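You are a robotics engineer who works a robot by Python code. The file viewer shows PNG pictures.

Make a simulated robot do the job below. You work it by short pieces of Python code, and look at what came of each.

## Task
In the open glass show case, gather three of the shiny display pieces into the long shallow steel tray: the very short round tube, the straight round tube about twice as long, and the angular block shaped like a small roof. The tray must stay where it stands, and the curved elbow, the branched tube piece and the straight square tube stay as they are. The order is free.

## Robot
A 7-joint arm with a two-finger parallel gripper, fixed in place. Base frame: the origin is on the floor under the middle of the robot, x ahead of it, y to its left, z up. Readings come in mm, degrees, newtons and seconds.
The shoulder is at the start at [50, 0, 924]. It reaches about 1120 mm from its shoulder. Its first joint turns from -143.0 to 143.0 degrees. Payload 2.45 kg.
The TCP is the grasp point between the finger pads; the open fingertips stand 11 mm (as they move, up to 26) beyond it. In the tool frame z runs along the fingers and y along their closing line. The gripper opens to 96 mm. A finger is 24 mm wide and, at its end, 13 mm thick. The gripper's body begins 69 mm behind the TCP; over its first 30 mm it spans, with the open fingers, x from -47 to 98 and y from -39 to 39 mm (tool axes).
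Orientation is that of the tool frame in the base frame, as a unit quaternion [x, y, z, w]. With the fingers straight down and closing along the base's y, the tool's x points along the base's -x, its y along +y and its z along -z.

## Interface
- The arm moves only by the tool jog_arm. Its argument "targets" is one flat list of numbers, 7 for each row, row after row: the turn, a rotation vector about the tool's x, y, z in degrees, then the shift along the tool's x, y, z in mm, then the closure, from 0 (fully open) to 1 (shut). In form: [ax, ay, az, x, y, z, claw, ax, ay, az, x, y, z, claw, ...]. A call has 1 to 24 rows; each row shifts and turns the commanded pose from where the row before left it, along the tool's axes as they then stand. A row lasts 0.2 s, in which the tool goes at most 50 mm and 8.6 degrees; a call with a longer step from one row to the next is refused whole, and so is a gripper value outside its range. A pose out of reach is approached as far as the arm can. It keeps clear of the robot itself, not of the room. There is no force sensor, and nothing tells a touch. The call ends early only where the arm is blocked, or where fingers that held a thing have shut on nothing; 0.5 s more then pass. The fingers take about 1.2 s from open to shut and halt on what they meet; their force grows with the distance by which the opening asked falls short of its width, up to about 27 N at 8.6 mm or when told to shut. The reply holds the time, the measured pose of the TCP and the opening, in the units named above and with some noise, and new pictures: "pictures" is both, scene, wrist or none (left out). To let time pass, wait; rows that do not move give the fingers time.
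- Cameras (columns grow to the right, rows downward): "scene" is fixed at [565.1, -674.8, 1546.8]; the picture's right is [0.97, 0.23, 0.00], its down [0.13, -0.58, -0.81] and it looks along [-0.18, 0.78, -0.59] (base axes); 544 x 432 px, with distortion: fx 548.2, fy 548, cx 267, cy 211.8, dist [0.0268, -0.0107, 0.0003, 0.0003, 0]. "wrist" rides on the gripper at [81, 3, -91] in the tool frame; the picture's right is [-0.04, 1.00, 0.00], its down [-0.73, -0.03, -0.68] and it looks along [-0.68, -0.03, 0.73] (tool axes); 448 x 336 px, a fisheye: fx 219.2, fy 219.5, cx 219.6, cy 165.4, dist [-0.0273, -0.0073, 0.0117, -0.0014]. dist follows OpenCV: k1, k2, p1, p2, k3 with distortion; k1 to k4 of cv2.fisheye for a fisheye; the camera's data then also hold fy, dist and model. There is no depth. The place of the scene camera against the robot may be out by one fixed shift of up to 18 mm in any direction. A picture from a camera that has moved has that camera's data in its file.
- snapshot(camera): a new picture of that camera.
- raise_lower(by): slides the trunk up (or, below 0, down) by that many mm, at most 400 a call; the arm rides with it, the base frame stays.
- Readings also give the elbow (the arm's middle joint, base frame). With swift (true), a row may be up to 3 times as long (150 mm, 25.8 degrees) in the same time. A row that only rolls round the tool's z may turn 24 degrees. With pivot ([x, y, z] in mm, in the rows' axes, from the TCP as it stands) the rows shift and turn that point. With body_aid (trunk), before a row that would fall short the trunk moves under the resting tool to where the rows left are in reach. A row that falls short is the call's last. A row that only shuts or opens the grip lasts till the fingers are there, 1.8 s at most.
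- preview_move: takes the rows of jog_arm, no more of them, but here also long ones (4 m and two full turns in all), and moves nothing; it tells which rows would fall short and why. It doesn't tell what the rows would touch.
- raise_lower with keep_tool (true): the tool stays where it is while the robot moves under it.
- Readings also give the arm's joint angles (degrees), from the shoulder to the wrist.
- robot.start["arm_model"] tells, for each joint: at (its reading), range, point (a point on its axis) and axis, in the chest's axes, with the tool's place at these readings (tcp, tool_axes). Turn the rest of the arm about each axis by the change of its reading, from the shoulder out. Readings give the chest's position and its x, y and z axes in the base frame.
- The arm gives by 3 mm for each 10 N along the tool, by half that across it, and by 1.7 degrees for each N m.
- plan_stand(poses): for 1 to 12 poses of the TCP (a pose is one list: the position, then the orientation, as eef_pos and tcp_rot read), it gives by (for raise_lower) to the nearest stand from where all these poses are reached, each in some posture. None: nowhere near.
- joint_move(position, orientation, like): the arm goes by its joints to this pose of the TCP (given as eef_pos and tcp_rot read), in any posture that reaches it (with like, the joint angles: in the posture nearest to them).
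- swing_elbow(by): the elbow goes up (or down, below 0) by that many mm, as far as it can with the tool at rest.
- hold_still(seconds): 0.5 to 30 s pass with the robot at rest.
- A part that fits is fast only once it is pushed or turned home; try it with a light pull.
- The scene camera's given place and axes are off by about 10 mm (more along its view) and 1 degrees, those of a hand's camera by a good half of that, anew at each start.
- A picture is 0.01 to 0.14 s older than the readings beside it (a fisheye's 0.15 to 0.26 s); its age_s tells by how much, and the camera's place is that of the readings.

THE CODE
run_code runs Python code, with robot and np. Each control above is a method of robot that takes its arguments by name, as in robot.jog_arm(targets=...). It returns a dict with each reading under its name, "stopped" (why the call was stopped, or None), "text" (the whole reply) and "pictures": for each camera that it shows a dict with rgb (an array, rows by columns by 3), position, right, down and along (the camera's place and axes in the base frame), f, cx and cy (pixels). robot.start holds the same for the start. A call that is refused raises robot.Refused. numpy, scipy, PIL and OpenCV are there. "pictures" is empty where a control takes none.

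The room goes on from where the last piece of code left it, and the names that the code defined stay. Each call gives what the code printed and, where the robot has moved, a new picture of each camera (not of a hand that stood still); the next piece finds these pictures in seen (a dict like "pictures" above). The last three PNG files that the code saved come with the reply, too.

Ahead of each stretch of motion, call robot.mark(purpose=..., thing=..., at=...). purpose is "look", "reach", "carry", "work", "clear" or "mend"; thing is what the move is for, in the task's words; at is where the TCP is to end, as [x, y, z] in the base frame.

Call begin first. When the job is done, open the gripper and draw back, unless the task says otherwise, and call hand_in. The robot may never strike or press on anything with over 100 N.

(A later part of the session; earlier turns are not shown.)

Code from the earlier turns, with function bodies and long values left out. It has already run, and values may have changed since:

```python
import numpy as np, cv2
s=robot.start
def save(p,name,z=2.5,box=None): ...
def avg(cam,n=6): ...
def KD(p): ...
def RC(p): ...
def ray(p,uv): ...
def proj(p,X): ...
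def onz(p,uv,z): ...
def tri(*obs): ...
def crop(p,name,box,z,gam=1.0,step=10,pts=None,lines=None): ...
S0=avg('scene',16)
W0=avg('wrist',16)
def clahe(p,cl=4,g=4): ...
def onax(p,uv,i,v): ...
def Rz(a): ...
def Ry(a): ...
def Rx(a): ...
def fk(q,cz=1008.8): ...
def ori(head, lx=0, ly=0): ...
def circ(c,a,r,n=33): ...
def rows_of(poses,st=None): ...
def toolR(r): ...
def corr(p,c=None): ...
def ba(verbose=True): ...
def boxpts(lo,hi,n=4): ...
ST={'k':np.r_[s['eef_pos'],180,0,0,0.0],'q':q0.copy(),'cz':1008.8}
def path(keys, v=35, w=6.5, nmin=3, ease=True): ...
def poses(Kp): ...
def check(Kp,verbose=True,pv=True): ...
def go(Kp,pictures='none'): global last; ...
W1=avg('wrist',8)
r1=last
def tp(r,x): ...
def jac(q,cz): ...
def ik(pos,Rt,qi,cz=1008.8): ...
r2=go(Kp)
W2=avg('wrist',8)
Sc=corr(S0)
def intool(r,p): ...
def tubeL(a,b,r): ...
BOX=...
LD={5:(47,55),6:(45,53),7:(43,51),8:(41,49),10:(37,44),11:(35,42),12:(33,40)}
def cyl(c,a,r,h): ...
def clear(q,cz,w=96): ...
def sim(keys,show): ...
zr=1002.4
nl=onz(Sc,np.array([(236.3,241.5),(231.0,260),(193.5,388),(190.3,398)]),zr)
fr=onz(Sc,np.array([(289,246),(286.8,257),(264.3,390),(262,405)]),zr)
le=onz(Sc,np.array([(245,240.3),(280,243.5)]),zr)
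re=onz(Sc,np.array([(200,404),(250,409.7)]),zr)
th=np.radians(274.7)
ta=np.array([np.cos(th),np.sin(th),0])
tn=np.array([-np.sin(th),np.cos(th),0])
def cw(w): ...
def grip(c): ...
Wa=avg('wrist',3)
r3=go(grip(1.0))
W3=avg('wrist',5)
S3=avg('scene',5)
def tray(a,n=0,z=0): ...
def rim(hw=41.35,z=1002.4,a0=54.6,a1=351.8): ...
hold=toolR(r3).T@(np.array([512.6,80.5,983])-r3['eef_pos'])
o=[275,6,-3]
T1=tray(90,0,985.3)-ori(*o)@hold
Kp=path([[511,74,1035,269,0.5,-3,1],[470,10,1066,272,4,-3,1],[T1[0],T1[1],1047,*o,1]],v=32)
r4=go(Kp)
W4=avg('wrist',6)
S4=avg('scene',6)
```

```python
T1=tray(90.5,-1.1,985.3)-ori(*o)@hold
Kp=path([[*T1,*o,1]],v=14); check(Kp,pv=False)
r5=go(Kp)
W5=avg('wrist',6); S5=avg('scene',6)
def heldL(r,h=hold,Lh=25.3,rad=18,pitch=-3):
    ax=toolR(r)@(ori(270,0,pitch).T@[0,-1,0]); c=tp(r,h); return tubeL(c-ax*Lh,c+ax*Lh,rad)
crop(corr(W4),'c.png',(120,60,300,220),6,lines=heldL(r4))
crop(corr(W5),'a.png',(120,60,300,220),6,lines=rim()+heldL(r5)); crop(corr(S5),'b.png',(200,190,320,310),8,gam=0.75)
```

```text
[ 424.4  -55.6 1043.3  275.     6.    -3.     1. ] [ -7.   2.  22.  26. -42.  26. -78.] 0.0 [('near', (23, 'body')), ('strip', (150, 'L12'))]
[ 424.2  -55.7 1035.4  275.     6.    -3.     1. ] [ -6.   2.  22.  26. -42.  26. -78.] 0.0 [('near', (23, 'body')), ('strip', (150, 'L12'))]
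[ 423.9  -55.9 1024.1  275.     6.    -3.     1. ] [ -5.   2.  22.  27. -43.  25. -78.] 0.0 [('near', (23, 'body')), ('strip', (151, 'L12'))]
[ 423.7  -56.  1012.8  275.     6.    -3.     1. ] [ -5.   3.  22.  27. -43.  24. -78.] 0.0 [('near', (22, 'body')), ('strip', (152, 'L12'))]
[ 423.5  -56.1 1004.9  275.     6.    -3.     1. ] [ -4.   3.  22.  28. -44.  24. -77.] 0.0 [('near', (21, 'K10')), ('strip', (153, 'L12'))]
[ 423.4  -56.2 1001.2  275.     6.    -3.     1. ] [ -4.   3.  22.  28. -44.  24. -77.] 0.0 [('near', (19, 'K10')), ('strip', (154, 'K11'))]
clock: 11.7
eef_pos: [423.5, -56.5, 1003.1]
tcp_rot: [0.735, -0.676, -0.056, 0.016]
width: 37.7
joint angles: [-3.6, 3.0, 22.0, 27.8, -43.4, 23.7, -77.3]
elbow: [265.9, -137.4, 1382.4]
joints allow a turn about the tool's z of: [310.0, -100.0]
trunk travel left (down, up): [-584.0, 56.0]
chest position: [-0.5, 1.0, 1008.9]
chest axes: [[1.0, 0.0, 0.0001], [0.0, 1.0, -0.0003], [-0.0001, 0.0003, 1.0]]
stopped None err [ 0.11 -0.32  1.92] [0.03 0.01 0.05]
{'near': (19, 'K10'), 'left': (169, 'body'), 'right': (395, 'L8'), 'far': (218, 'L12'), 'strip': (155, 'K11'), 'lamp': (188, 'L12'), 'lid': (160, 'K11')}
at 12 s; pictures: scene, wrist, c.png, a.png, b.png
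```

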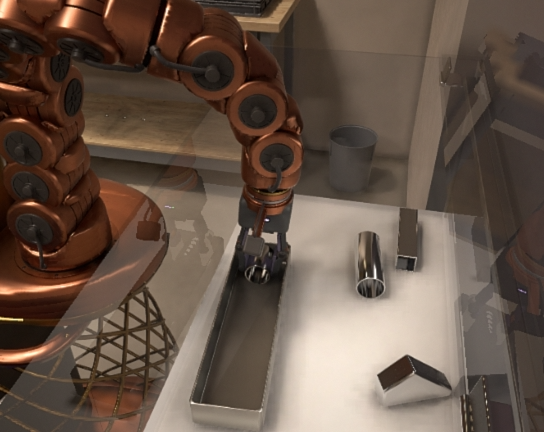

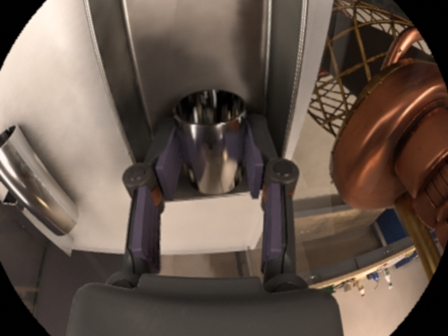

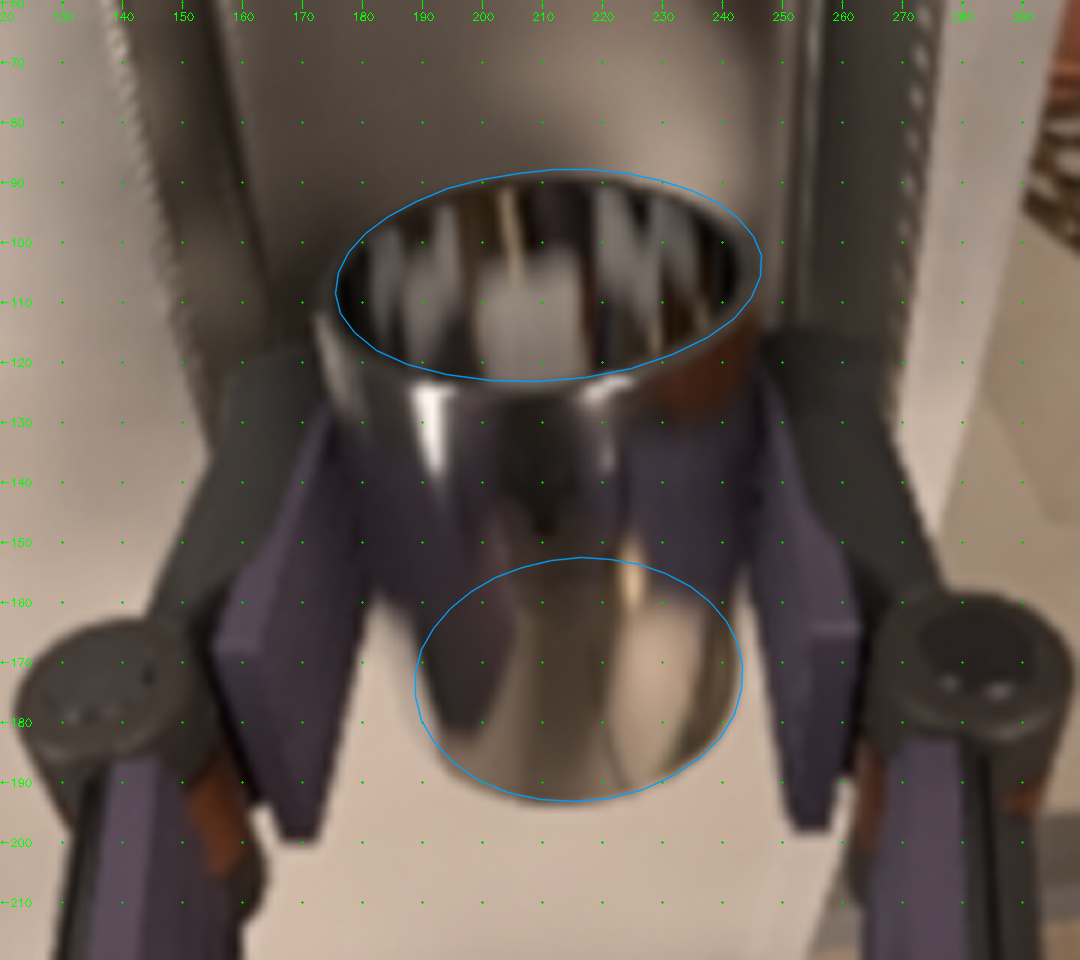

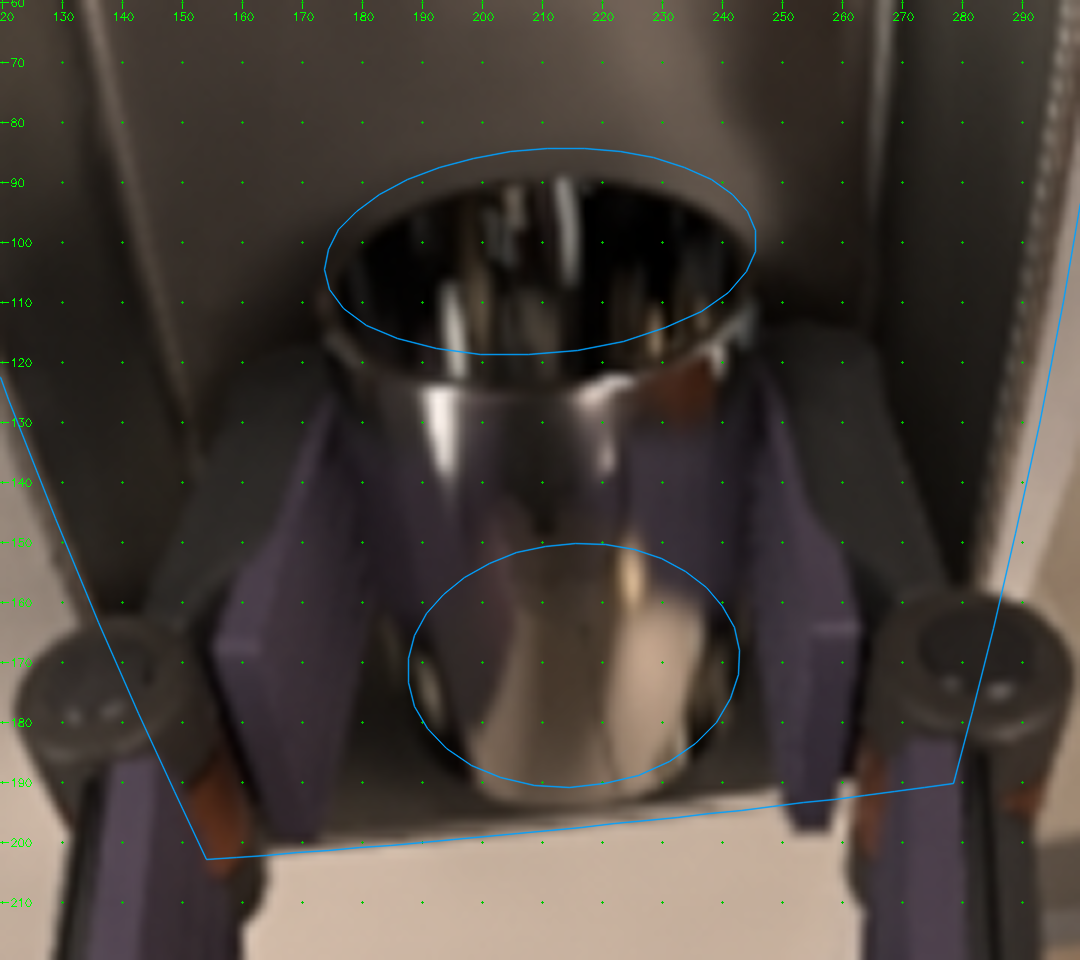

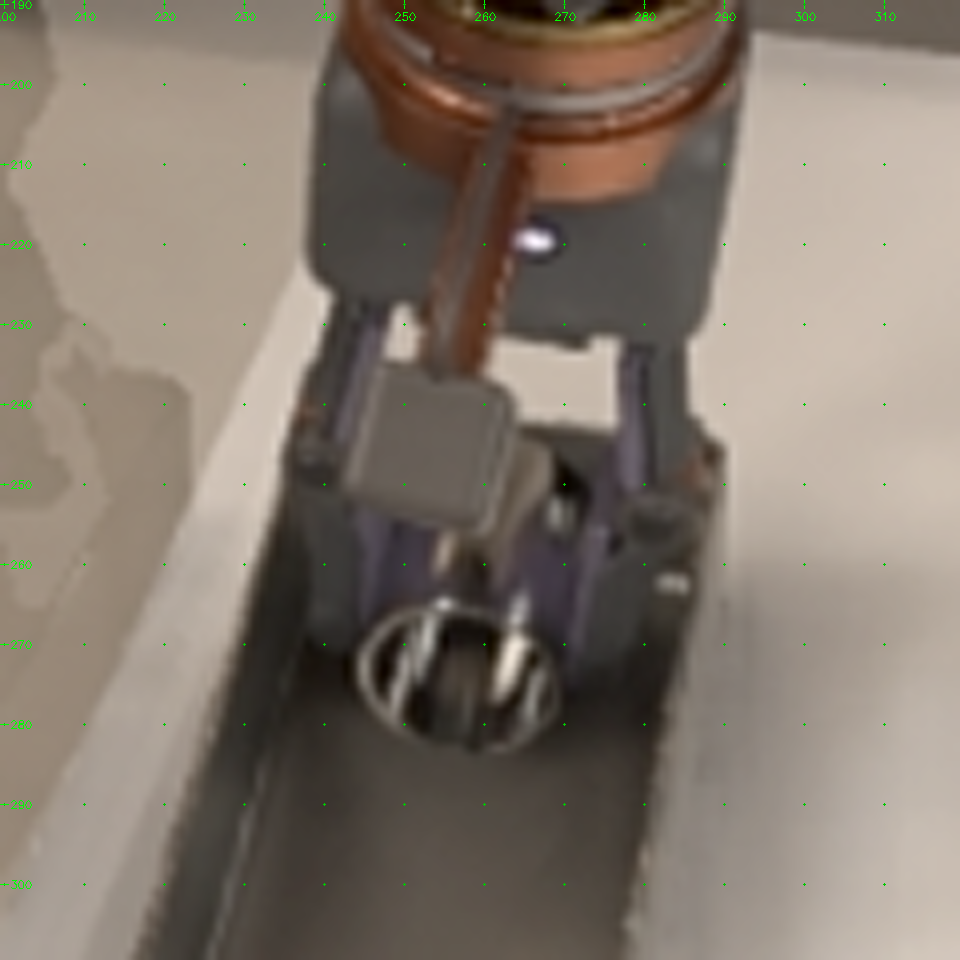

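```python
cm=[([428.2,199.1,1292.4],ori(180)),([490,58,1274],ori(203,-4,-2)),([512,67,1090],ori(269,0,-7)),([514.7,80.3,997],ori(268,0,-3)),([424.44,-55.59,1047],ori(*o)),(T1,ori(*o))]
for r,W,(p,R) in zip((s,r1,r2,r3,r4,r5),(W0,W1,W2,W3,W4,W5),cm):
    pf,Rf,_,_=fk(np.array(r['joint angles']),r['chest position'][2])
    print(toolR(r).T@(W['position']-r['eef_pos']),R.T@(W['position']-p),Rf.T@(W['position']-pf))
print(tri((corr(S5),(257,274))  ,(corr(W5),(209.7,106))),tri((corr(S3),(327.5,229.8)),(corr(W3),(209.7,106))))
for uv in((134,62),(143,93),(267,62),(266,95)):
    print([ (round((onz(corr(W5),uv,z)-tray(130))@tn,1)) for z in(964,966,968)])
```

```text
[ 82.01   3.74 -92.6 ] [ 82.    3.9 -92.6] [ 82.47   3.86 -92.  ]
[ 81.09   3.79 -92.2 ] [ 81.58   3.94 -93.61] [ 80.59   3.89 -94.16]
[ 80.55   4.34 -92.95] [ 83.32   4.85 -93.54] [ 81.38   4.29 -93.2 ]
[ 81.33   4.37 -91.3 ] [ 80.67   6.09 -93.64] [ 81.11   4.93 -90.24]
[ 81.56   3.52 -92.83] [ 80.28   3.37 -92.69] [ 80.59   4.63 -93.66]
[ 79.13   3.83 -92.85] [ 79.32   4.06 -94.8 ] [ 80.8    3.44 -94.66]
(array([423.4, -76.9, 986. ]), [0.1, 0.1]) (array([511.4,  55.6, 984.7]), [0.2, 0.2])
[np.float64(39.4), np.float64(38.7), np.float64(38.1)]
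[np.float64(38.3), np.float64(37.7), np.float64(37.1)]
[np.float64(-36.9), np.float64(-36.2), np.float64(-35.6)]
[np.float64(-37.8), np.float64(-37.2), np.float64(-36.5)]
at 12 s; pictures: none, as the robot has not moved
```

```python
robot.mark(purpose='clear',thing='the very short round tube',at=[T1[0]+2,T1[1],1046])
k=ST['k'].copy(); k[2]-=1.2; k[6]=cw(45); go(k[None])
go(path([[T1[0]+2.5,T1[1],1046,*o,cw(45)]],v=20))
LT=np.array([583.8,-15,985.7]); o2=[277.5,-7,-3]
G2=LT-ori(*o2)@[0,0,15]; print(G2)
robot.mark(purpose='reach',thing='the straight round tube about twice as long',at=G2.round().tolist())
H2=LT-ori(*o2)@[0,0,72]
Kp=path([[495,-42,1074,276,0,-3,cw(51)],[*H2,*o2,cw(56)]],v=34); check(Kp)
r6=go(Kp)
W6=avg('wrist',6); S6=avg('scene',6)
LL2=tubeL([591,-70,985.7],[576.6,40,985.7],21)
crop(corr(W6),'a.png',(80,0,360,240),4,lines=LL2); crop(corr(W4),'c.png',(0,80,120,220),8,lines=LL2)
crop(corr(S6),'b.png',(210,130,450,330),5,lines=LL2+rim(),gam=0.75,step=20)
```

```text
clock: 12.3
eef_pos: [425.7, -54.3, 1002.0]
tcp_rot: [0.735, -0.676, -0.056, 0.016]
width: 45.8
joint angles: [-3.6, 3.1, 22.0, 27.8, -43.4, 23.6, -77.2]
elbow: [270.9, -134.4, 1382.6]
joints allow a turn about the tool's z of: [310.0, -100.0]
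trunk travel left (down, up): [-584.0, 56.0]
chest position: [-0.4, 0.9, 1008.8]
chest axes: [[1.0, 0.0, 0.0], [0.0, 1.0, -0.0002], [0.0, 0.0002, 1.0]]
stopped None err [2.31 1.88 2.02] [0.03 0.01 0.05]
{'near': (18, 'K10'), 'left': (169, 'body'), 'right': (394, 'L8'), 'far': (217, 'L12'), 'strip': (154, 'K11'), 'lamp': (187, 'L12'), 'lid': (159, 'K11')}
clock: 13.8
eef_pos: [427.3, -54.2, 1047.9]
tcp_rot: [0.734, -0.676, -0.055, 0.016]
width: 45.8
joint angles: [-7.6, 1.8, 22.2, 25.8, -41.4, 26.7, -78.7]
elbow: [255.6, -133.6, 1404.8]
joints allow a turn about the tool's z of: [310.0, -100.0]
trunk travel left (down, up): [-584.0, 56.0]
chest position: [-0.4, 0.9, 1008.8]
chest axes: [[1.0, 0.0, 0.0], [0.0, 1.0, -0.0002], [0.0, 0.0002, 1.0]]
stopped None err [1.41 1.98 1.9 ] [0.1  0.09 0.13]
{'near': (25, 'body'), 'left': (170, 'body'), 'right': (402, 'body'), 'far': (216, 'L12'), 'strip': (149, 'L12'), 'lamp': (186, 'L12'), 'lid': (152, 'L12')}
[ 581.97  -15.79 1000.57]
[ 434.6  -54.7 1051.9  275.1    5.2   -3.     0.5] [ -9.   2.  22.  25. -41.  27. -79.] 0.0 [('near', (32, 'body')), ('strip', (143, 'L12'))]
[ 453.8  -51.1 1063.1  275.4    3.6   -3.     0.5] [-11.   2.  22.  24. -41.  27. -80.] 0.0 [('near', (49, 'body')), ('strip', (130, 'L12'))]
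[ 483.6  -44.7 1073.1  275.8    1.    -3.     0.5] [-14.   3.  21.  23. -40.  27. -82.] 0.0 [('near', (75, 'body')), ('strip', (111, 'K12'))]
[ 514.8  -37.  1073.3  276.3   -1.7   -3.     0.4] [-16.   4.  21.  22. -39.  26. -83.] 0.0 [('strip', (89, 'K12')), ('lid', (92, 'K12'))]
[ 545.4  -28.2 1068.5  276.9   -4.4   -3.     0.4] [-18.   5.  21.  21. -39.  25. -84.] 0.0 [('strip', (66, 'K12')), ('lid', (70, 'K12'))]
[ 565.8  -21.8 1061.4  277.3   -6.2   -3.     0.4] [-19.   6.  21.  20. -39.  24. -85.] 0.0 [('strip', (52, 'K12')), ('lid', (56, 'K12'))]
[ 575.   -18.8 1057.1  277.5   -7.    -3.     0.4] [-19.   6.  21.  20. -39.  24. -85.] 0.0 [('strip', (46, 'K12')), ('lid', (50, 'K12'))]
every row is in reach
clock: 16.0
eef_pos: [577.0, -20.2, 1059.1]
tcp_rot: [0.753, -0.655, 0.03, -0.059]
width: 57.0
joint angles: [-19.2, 6.2, 20.5, 20.0, -37.9, 23.8, -85.7]
elbow: [337.7, -82.1, 1393.7]
joints allow a turn about the tool's z of: [290.0, -90.0]
trunk travel left (down, up): [-584.0, 56.0]
chest position: [-0.4, 1.0, 1008.8]
chest axes: [[1.0, 0.0, 0.0], [0.0, 1.0, -0.0003], [0.0, 0.0003, 1.0]]
stopped None err [ 1.96 -1.43  2.03] [ 0.02  0.16 -0.29]
{'near': (81, 'L8'), 'left': (133, 'body'), 'right': (436, 'body'), 'far': (79, 'fing'), 'strip': (44, 'K12'), 'lamp': (76, 'body'), 'lid': (48, 'K12')}
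at 16 s; pictures: scene, wrist, a.png, c.png, b.png
```

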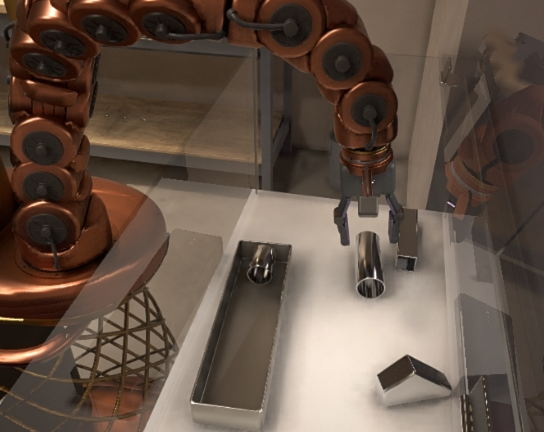

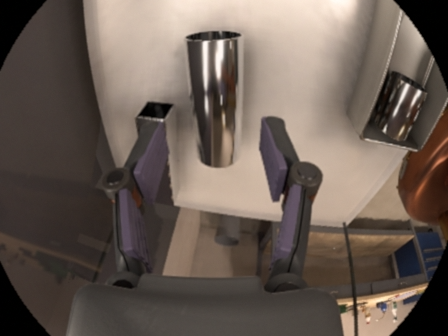

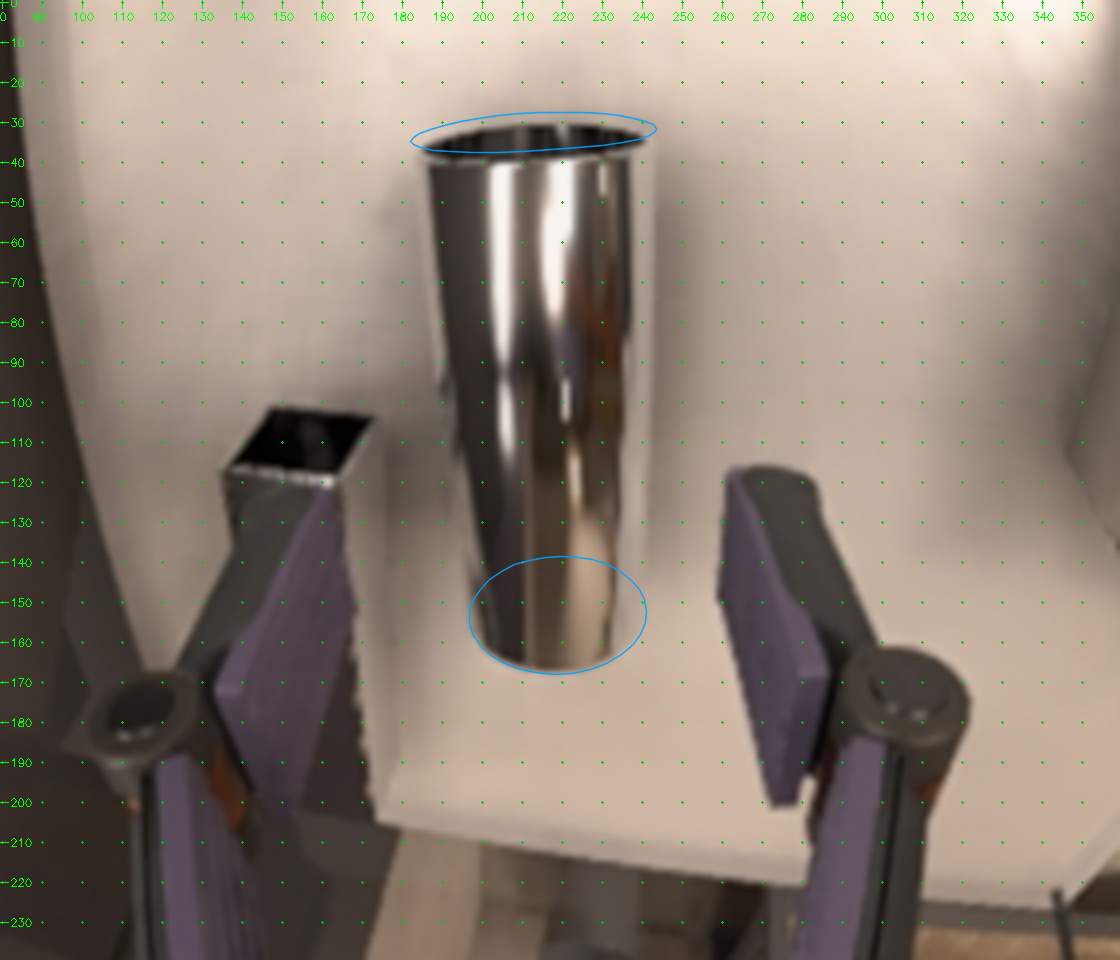

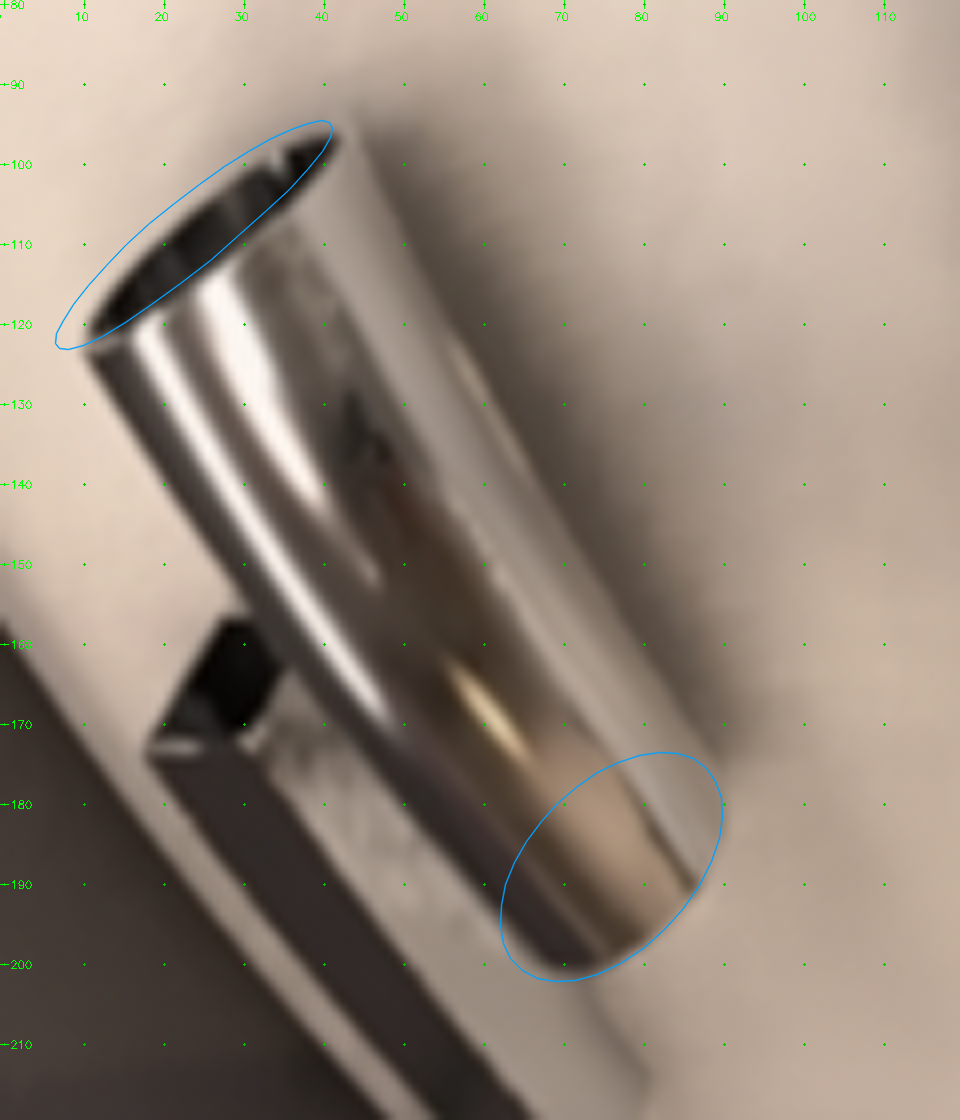

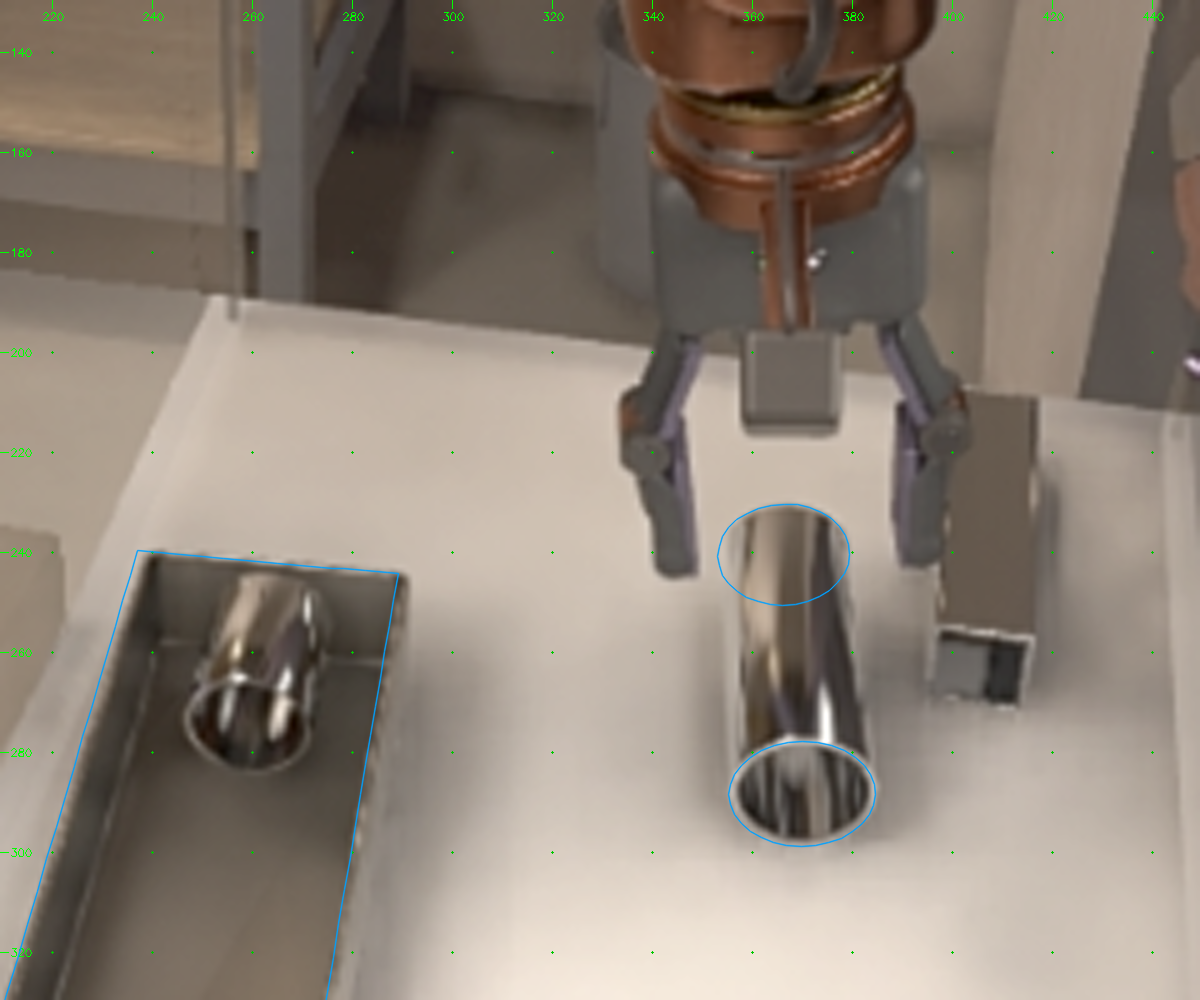

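```python
def shift(a,b,box):
    x0,y0,x1,y1=box; g=lambda p:cv2.cvtColor(p['rgb'][y0:y1,x0:x1],cv2.COLOR_RGB2GRAY).astype(np.float32)
    M=np.eye(2,3,dtype=np.float32); cc,M=cv2.findTransformECC(g(a),g(b),M,cv2.MOTION_TRANSLATION); return round(cc,3),M[:,2].round(2)
print('tray',shift(S0,S6,(180,385,275,432)),shift(S0,S6,(226,232,247,275)),shift(S0,S6,(279,236,298,290)))
print('short end a',onz(Sc,(259.3,274.2),985)@ta)
LT=np.array([583.6,-15.2,985.5]); G2=LT-ori(*o2)@[0,0,14]
Kp=path([[*G2,*o2,cw(54)]],v=20); check(Kp,pv=False)
go(Kp); Wa=avg('wrist',3)
r7=go(grip(1.0))
W7=avg('wrist',6); S7=avg('scene',6)
LL2=tubeL([590.7,-68.5,985.5],[576.5,39.3,985.5],20.7)
crop(corr(Wa),'c.png',(80,20,360,260),4,lines=LL2)
crop(corr(W7),'a.png',(80,20,360,260),4,lines=LL2); crop(corr(S7),'b.png',(310,190,440,310),8,gam=0.75)
print('square',shift(S0,S7,(405,250,425,278)))
```

```text
tray (0.993, array([ 0.16, -0.2 ], dtype=float32)) (0.982, array([ 1.14, -0.17], dtype=float32)) (0.928, array([1.13, 0.3 ], dtype=float32))
short end a 110.15152482850489
[ 575.8  -18.5 1050.8  277.5   -7.    -3.     0.4] [-19.   6.  20.  20. -38.  23. -85.] 0.0 [('strip', (46, 'K12')), ('lid', (50, 'K12'))]
[ 577.3  -17.8 1037.6  277.5   -7.    -3.     0.4] [-18.   7.  21.  21. -38.  23. -85.] 0.0 [('strip', (46, 'K12')), ('lid', (50, 'K12'))]
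[ 579.6  -16.9 1018.8  277.5   -7.    -3.     0.4] [-17.   7.  21.  21. -39.  22. -84.] 0.0 [('strip', (47, 'K11')), ('lid', (51, 'K11'))]
[ 581.2  -16.2 1005.6  277.5   -7.    -3.     0.4] [-17.   7.  21.  22. -39.  21. -84.] 0.0 [('strip', (47, 'K11')), ('near', (54, 'L8'))]
[581.9 -15.9 999.4 277.5  -7.   -3.    0.4] [-17.   8.  21.  22. -39.  21. -84.] 0.0 [('strip', (49, 'K11')), ('near', (51, 'L8'))]
clock: 17.3
eef_pos: [583.6, -15.6, 1000.2]
tcp_rot: [0.753, -0.655, 0.03, -0.059]
width: 54.4
joint angles: [-16.8, 7.7, 20.5, 21.7, -39.0, 20.6, -84.0]
elbow: [356.8, -78.6, 1362.1]
joints allow a turn about the tool's z of: [290.0, -90.0]
trunk travel left (down, up): [-584.0, 56.0]
chest position: [-0.3, 1.0, 1008.8]
chest axes: [[1.0, 0.0, -0.0001], [0.0, 1.0, -0.0002], [0.0001, 0.0002, 1.0]]
stopped None err [1.7  0.33 0.82] [ 0.02  0.16 -0.29]
{'near': (51, 'L8'), 'left': (127, 'body'), 'right': (437, 'L8'), 'far': (75, 'fing'), 'strip': (47, 'K11'), 'lamp': (77, 'L12'), 'lid': (55, 'K11')}
clock: 18.5
eef_pos: [583.3, -15.7, 1000.3]
tcp_rot: [0.753, -0.655, 0.03, -0.059]
width: 41.9
joint angles: [-16.7, 7.7, 20.5, 21.7, -39.0, 20.6, -84.0]
elbow: [357.8, -81.6, 1365.1]
joints allow a turn about the tool's z of: [290.0, -90.0]
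trunk travel left (down, up): [-584.0, 56.0]
chest position: [-0.4, 1.0, 1008.8]
chest axes: [[1.0, 0.0, 0.0], [0.0, 1.0, -0.0002], [0.0, 0.0002, 1.0]]
stopped None err [1.4  0.23 0.92] [ 0.02  0.16 -0.29]
{'near': (51, 'L8'), 'left': (128, 'body'), 'right': (437, 'L8'), 'far': (81, 'fing'), 'strip': (47, 'K11'), 'lamp': (77, 'L12'), 'lid': (55, 'K11')}
square (0.925, array([-0.08,  0.18], dtype=float32))
at 19 s; pictures: scene, wrist, c.png, a.png, b.png
```

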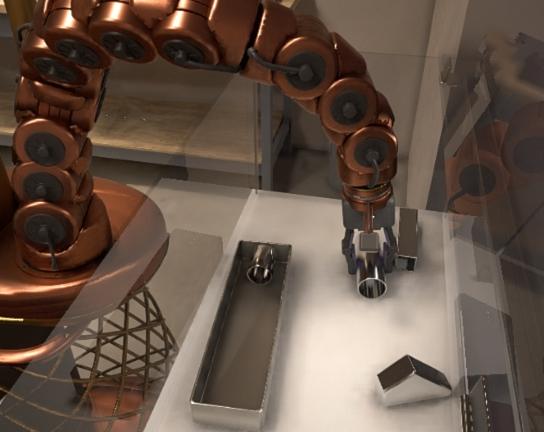

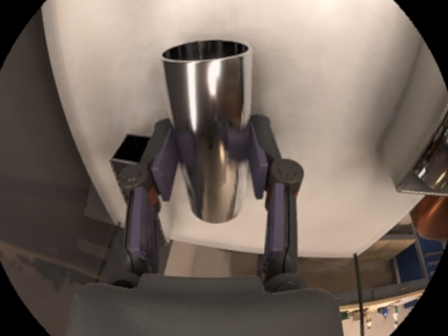

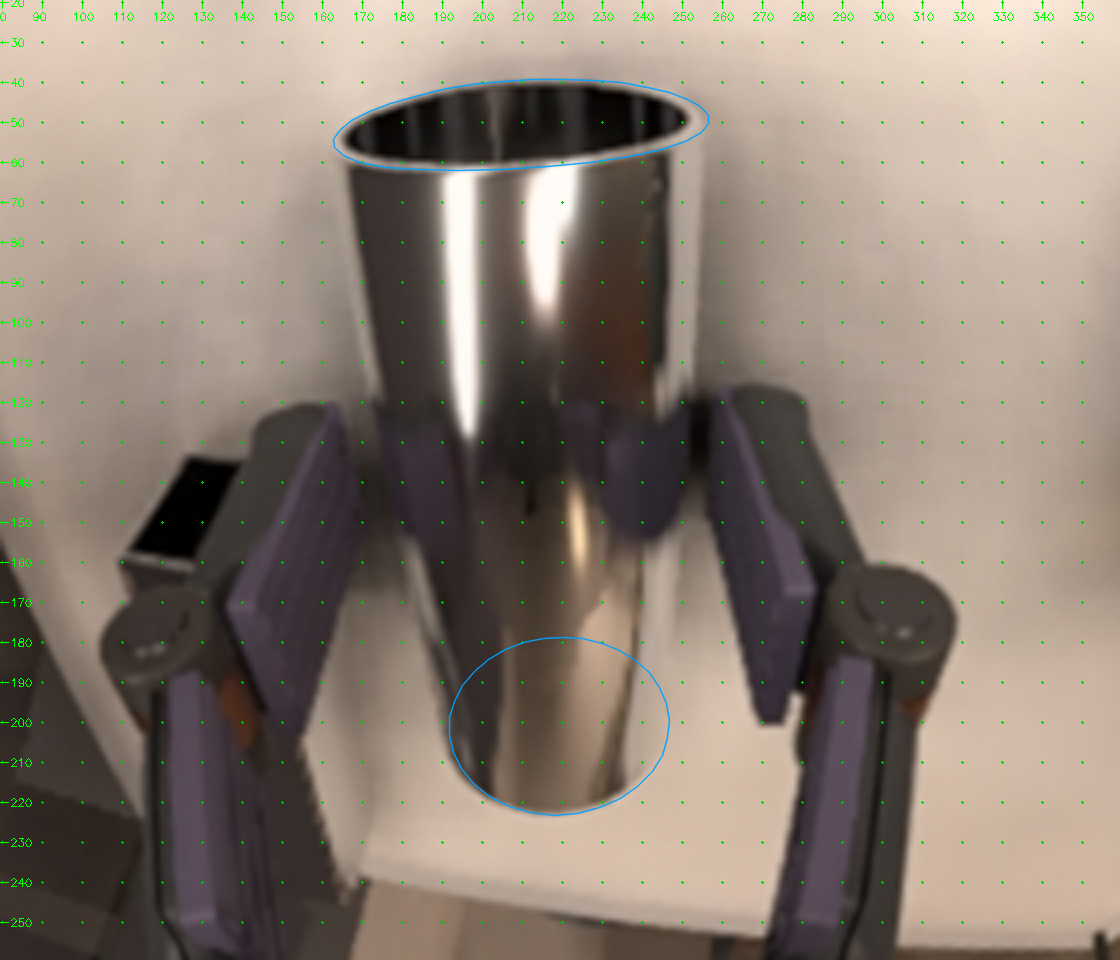

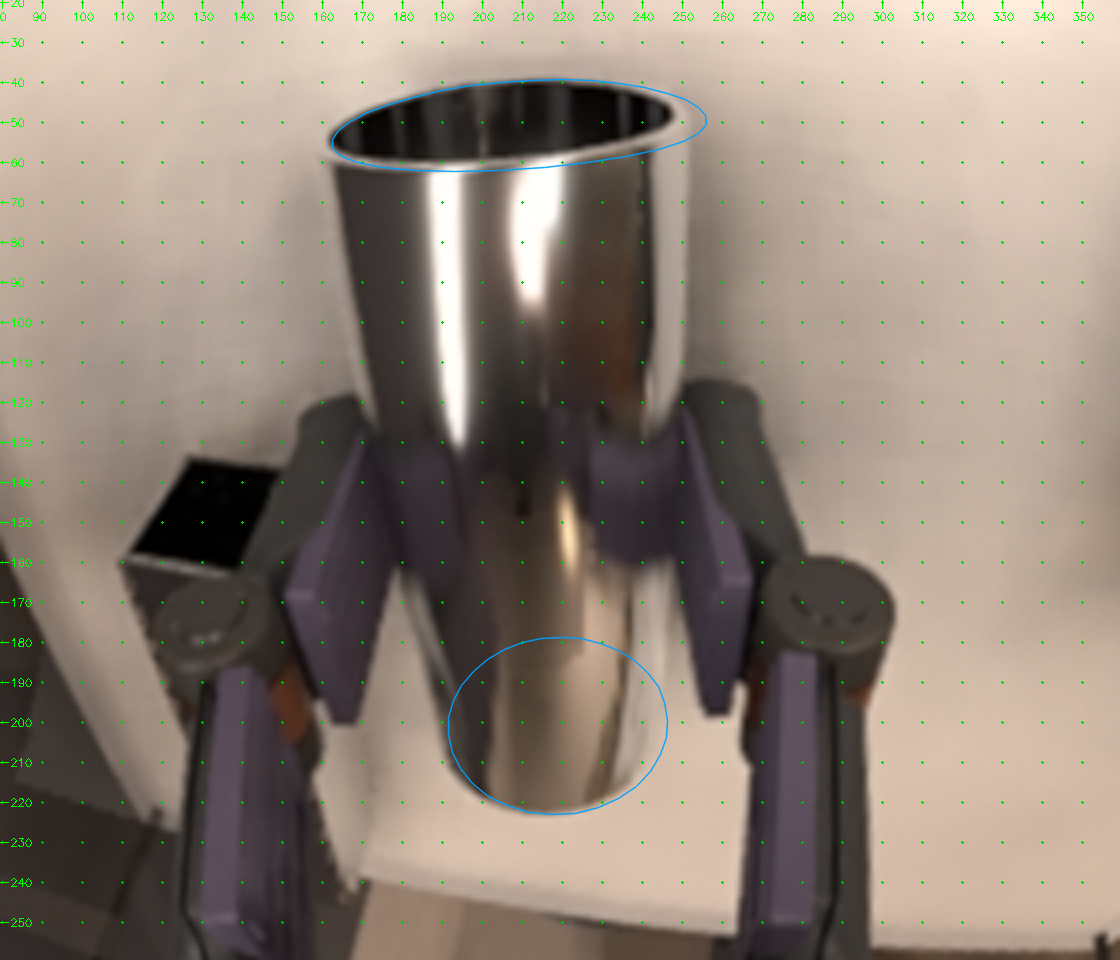

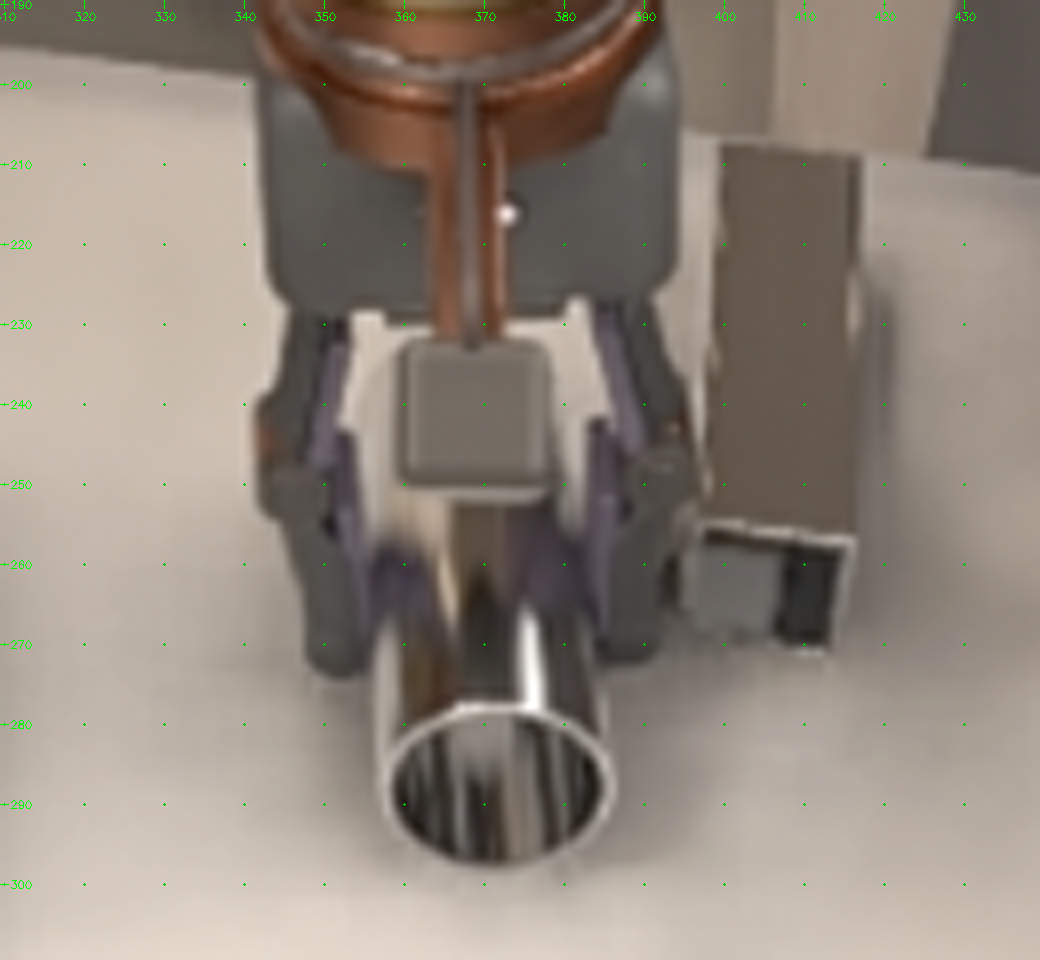

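```python
def tray(a,n=0,z=0): return a*ta+(418.0+(a-70)*0.2/270+n)*tn+[0,0,z]
hold2=np.array([-1.2,0,14.6])
for lx in(1,2,3,4,5):
    o=[274.7,lx,-3]; T2=tray(179,-0.5,988)-ori(*o)@hold2
    sim([[578,-20,1040,277,-6,-3,1],[505,-85,1068,276,0,-3,1],[T2[0],T2[1],1052,*o,1],[*T2,*o,.53]],lx)
print(T2)
```

```text
1 [  6.   3.  25.  27. -51.  24. -87.] 0.0 end (5, 'near', 'K10') worst (5, 'near', 'K10', [431.0, -146.0, 1003.0])
2 [  5.   3.  25.  27. -50.  24. -88.] 0.0 end (9, 'near', 'K10') worst (9, 'near', 'K10', [431.0, -146.0, 1003.0])
3 [  4.   3.  25.  26. -50.  25. -88.] 0.0 end (13, 'near', 'K10') worst (13, 'near', 'K10', [432.0, -146.0, 1002.0])
4 [  3.   4.  25.  26. -50.  25. -88.] 0.0 end (15, 'near', 'K10') worst (15, 'near', 'K10', [432.0, -146.0, 1002.0])
5 [  3.   4.  25.  25. -49.  25. -89.] 0.0 end (18, 'near', 'K10') worst (18, 'near', 'K10', [432.0, -146.0, 1002.0])
[ 432.21 -146.14 1002.45]
at 19 s; pictures: none, as the robot has not moved
```

```python
o=[274.7,4,-3]; T2=tray(179,-0.8,988)-ori(*o)@hold2
robot.mark(purpose='carry',thing='the straight round tube about twice as long',at=T2.round().tolist())
Kp=path([[577,-20,1040,277,-6,-3,1],[505,-85,1072,276,0,-3,1],[T2[0],T2[1],1051,*o,1]],v=32); check(Kp)
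r8=go(Kp)
W8=avg('wrist',6); S8=avg('scene',6)
crop(corr(W8),'a.png',(90,0,330,240),5,lines=rim()+heldL(r8,hold2,54.3,20.7)); crop(corr(S8),'b.png',(170,210,320,370),7,lines=rim()+heldL(r8,hold2,54.3,20.7),gam=0.75)
crop(corr(W6),'c.png',(340,40,448,170),8,lines=rim()+tubeL(tray(62,1,985.5),tray(113,1,985.5),18))
```

```text
[ 581.6  -16.2 1009.4  277.4   -6.9   -3.     1. ] [-17.   7.  21.  21. -39.  21. -84.] 0.0 [('strip', (46, 'K11')), ('lid', (52, 'K11'))]
[ 579.3  -18.1 1030.4  277.2   -6.4   -3.     1. ] [-18.   7.  21.  21. -38.  23. -85.] 0.0 [('strip', (43, 'K12')), ('lid', (48, 'K12'))]
[ 565.7  -30.2 1053.   276.7   -4.7   -3.     1. ] [-18.   6.  21.  20. -38.  25. -86.] 0.0 [('strip', (48, 'K12')), ('lid', (52, 'K12'))]
[ 544.8  -49.3 1063.8  276.5   -2.9   -3.     1. ] [-17.   5.  21.  20. -39.  26. -87.] 0.0 [('strip', (63, 'K12')), ('lid', (66, 'K12'))]
[ 522.8  -69.3 1070.1  276.2   -1.2   -3.     1. ] [-14.   5.  22.  21. -40.  27. -88.] 0.0 [('strip', (79, 'K12')), ('lid', (83, 'K12'))]
[ 500.   -89.3 1071.9  275.9    0.3   -3.     1. ] [-12.   4.  23.  21. -42.  27. -88.] 0.0 [('near', (91, 'body')), ('strip', (97, 'K12'))]
[ 477.  -108.9 1069.2  275.5    1.7   -3.     1. ] [ -9.   3.  23.  22. -43.  28. -89.] 0.0 [('near', (70, 'body')), ('strip', (115, 'K12'))]
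[ 454.3 -127.8 1062.4  275.1    3.    -3.     1. ] [ -5.   3.  24.  23. -45.  28. -89.] 0.0 [('near', (49, 'body')), ('strip', (133, 'K12'))]
[ 438.8 -140.4 1055.1  274.8    3.7   -3.     1. ] [ -2.   2.  25.  24. -47.  28. -90.] 0.0 [('near', (35, 'body')), ('strip', (146, 'K12'))]
[ 431.7 -146.2 1051.   274.7    4.    -3.     1. ] [ -1.   2.  25.  24. -47.  28. -90.] 0.0 [('near', (28, 'body')), ('strip', (152, 'K12'))]
every row is in reach
clock: 20.9
eef_pos: [432.8, -146.8, 1052.5]
tcp_rot: [0.736, -0.675, -0.043, 0.002]
width: 41.9
joint angles: [-1.6, 2.0, 26.0, 23.8, -48.9, 28.1, -89.7]
elbow: [233.8, -187.5, 1389.8]
joints allow a turn about the tool's z of: [320.0, -90.0]
trunk travel left (down, up): [-584.0, 56.0]
chest position: [-0.4, 0.9, 1009.0]
chest axes: [[1.0, 0.0001, 0.0], [-0.0001, 1.0, -0.0002], [0.0, 0.0002, 1.0]]
stopped None err [ 1.14 -0.63  1.5 ] [ 0.22 -0.14 -0.37]
{'near': (28, 'body'), 'left': (260, 'body'), 'right': (311, 'body'), 'far': (219, 'K12'), 'strip': (151, 'K12'), 'lamp': (189, 'K12'), 'lid': (154, 'K12')}
at 21 s; pictures: scene, wrist, a.png, b.png, c.png
```

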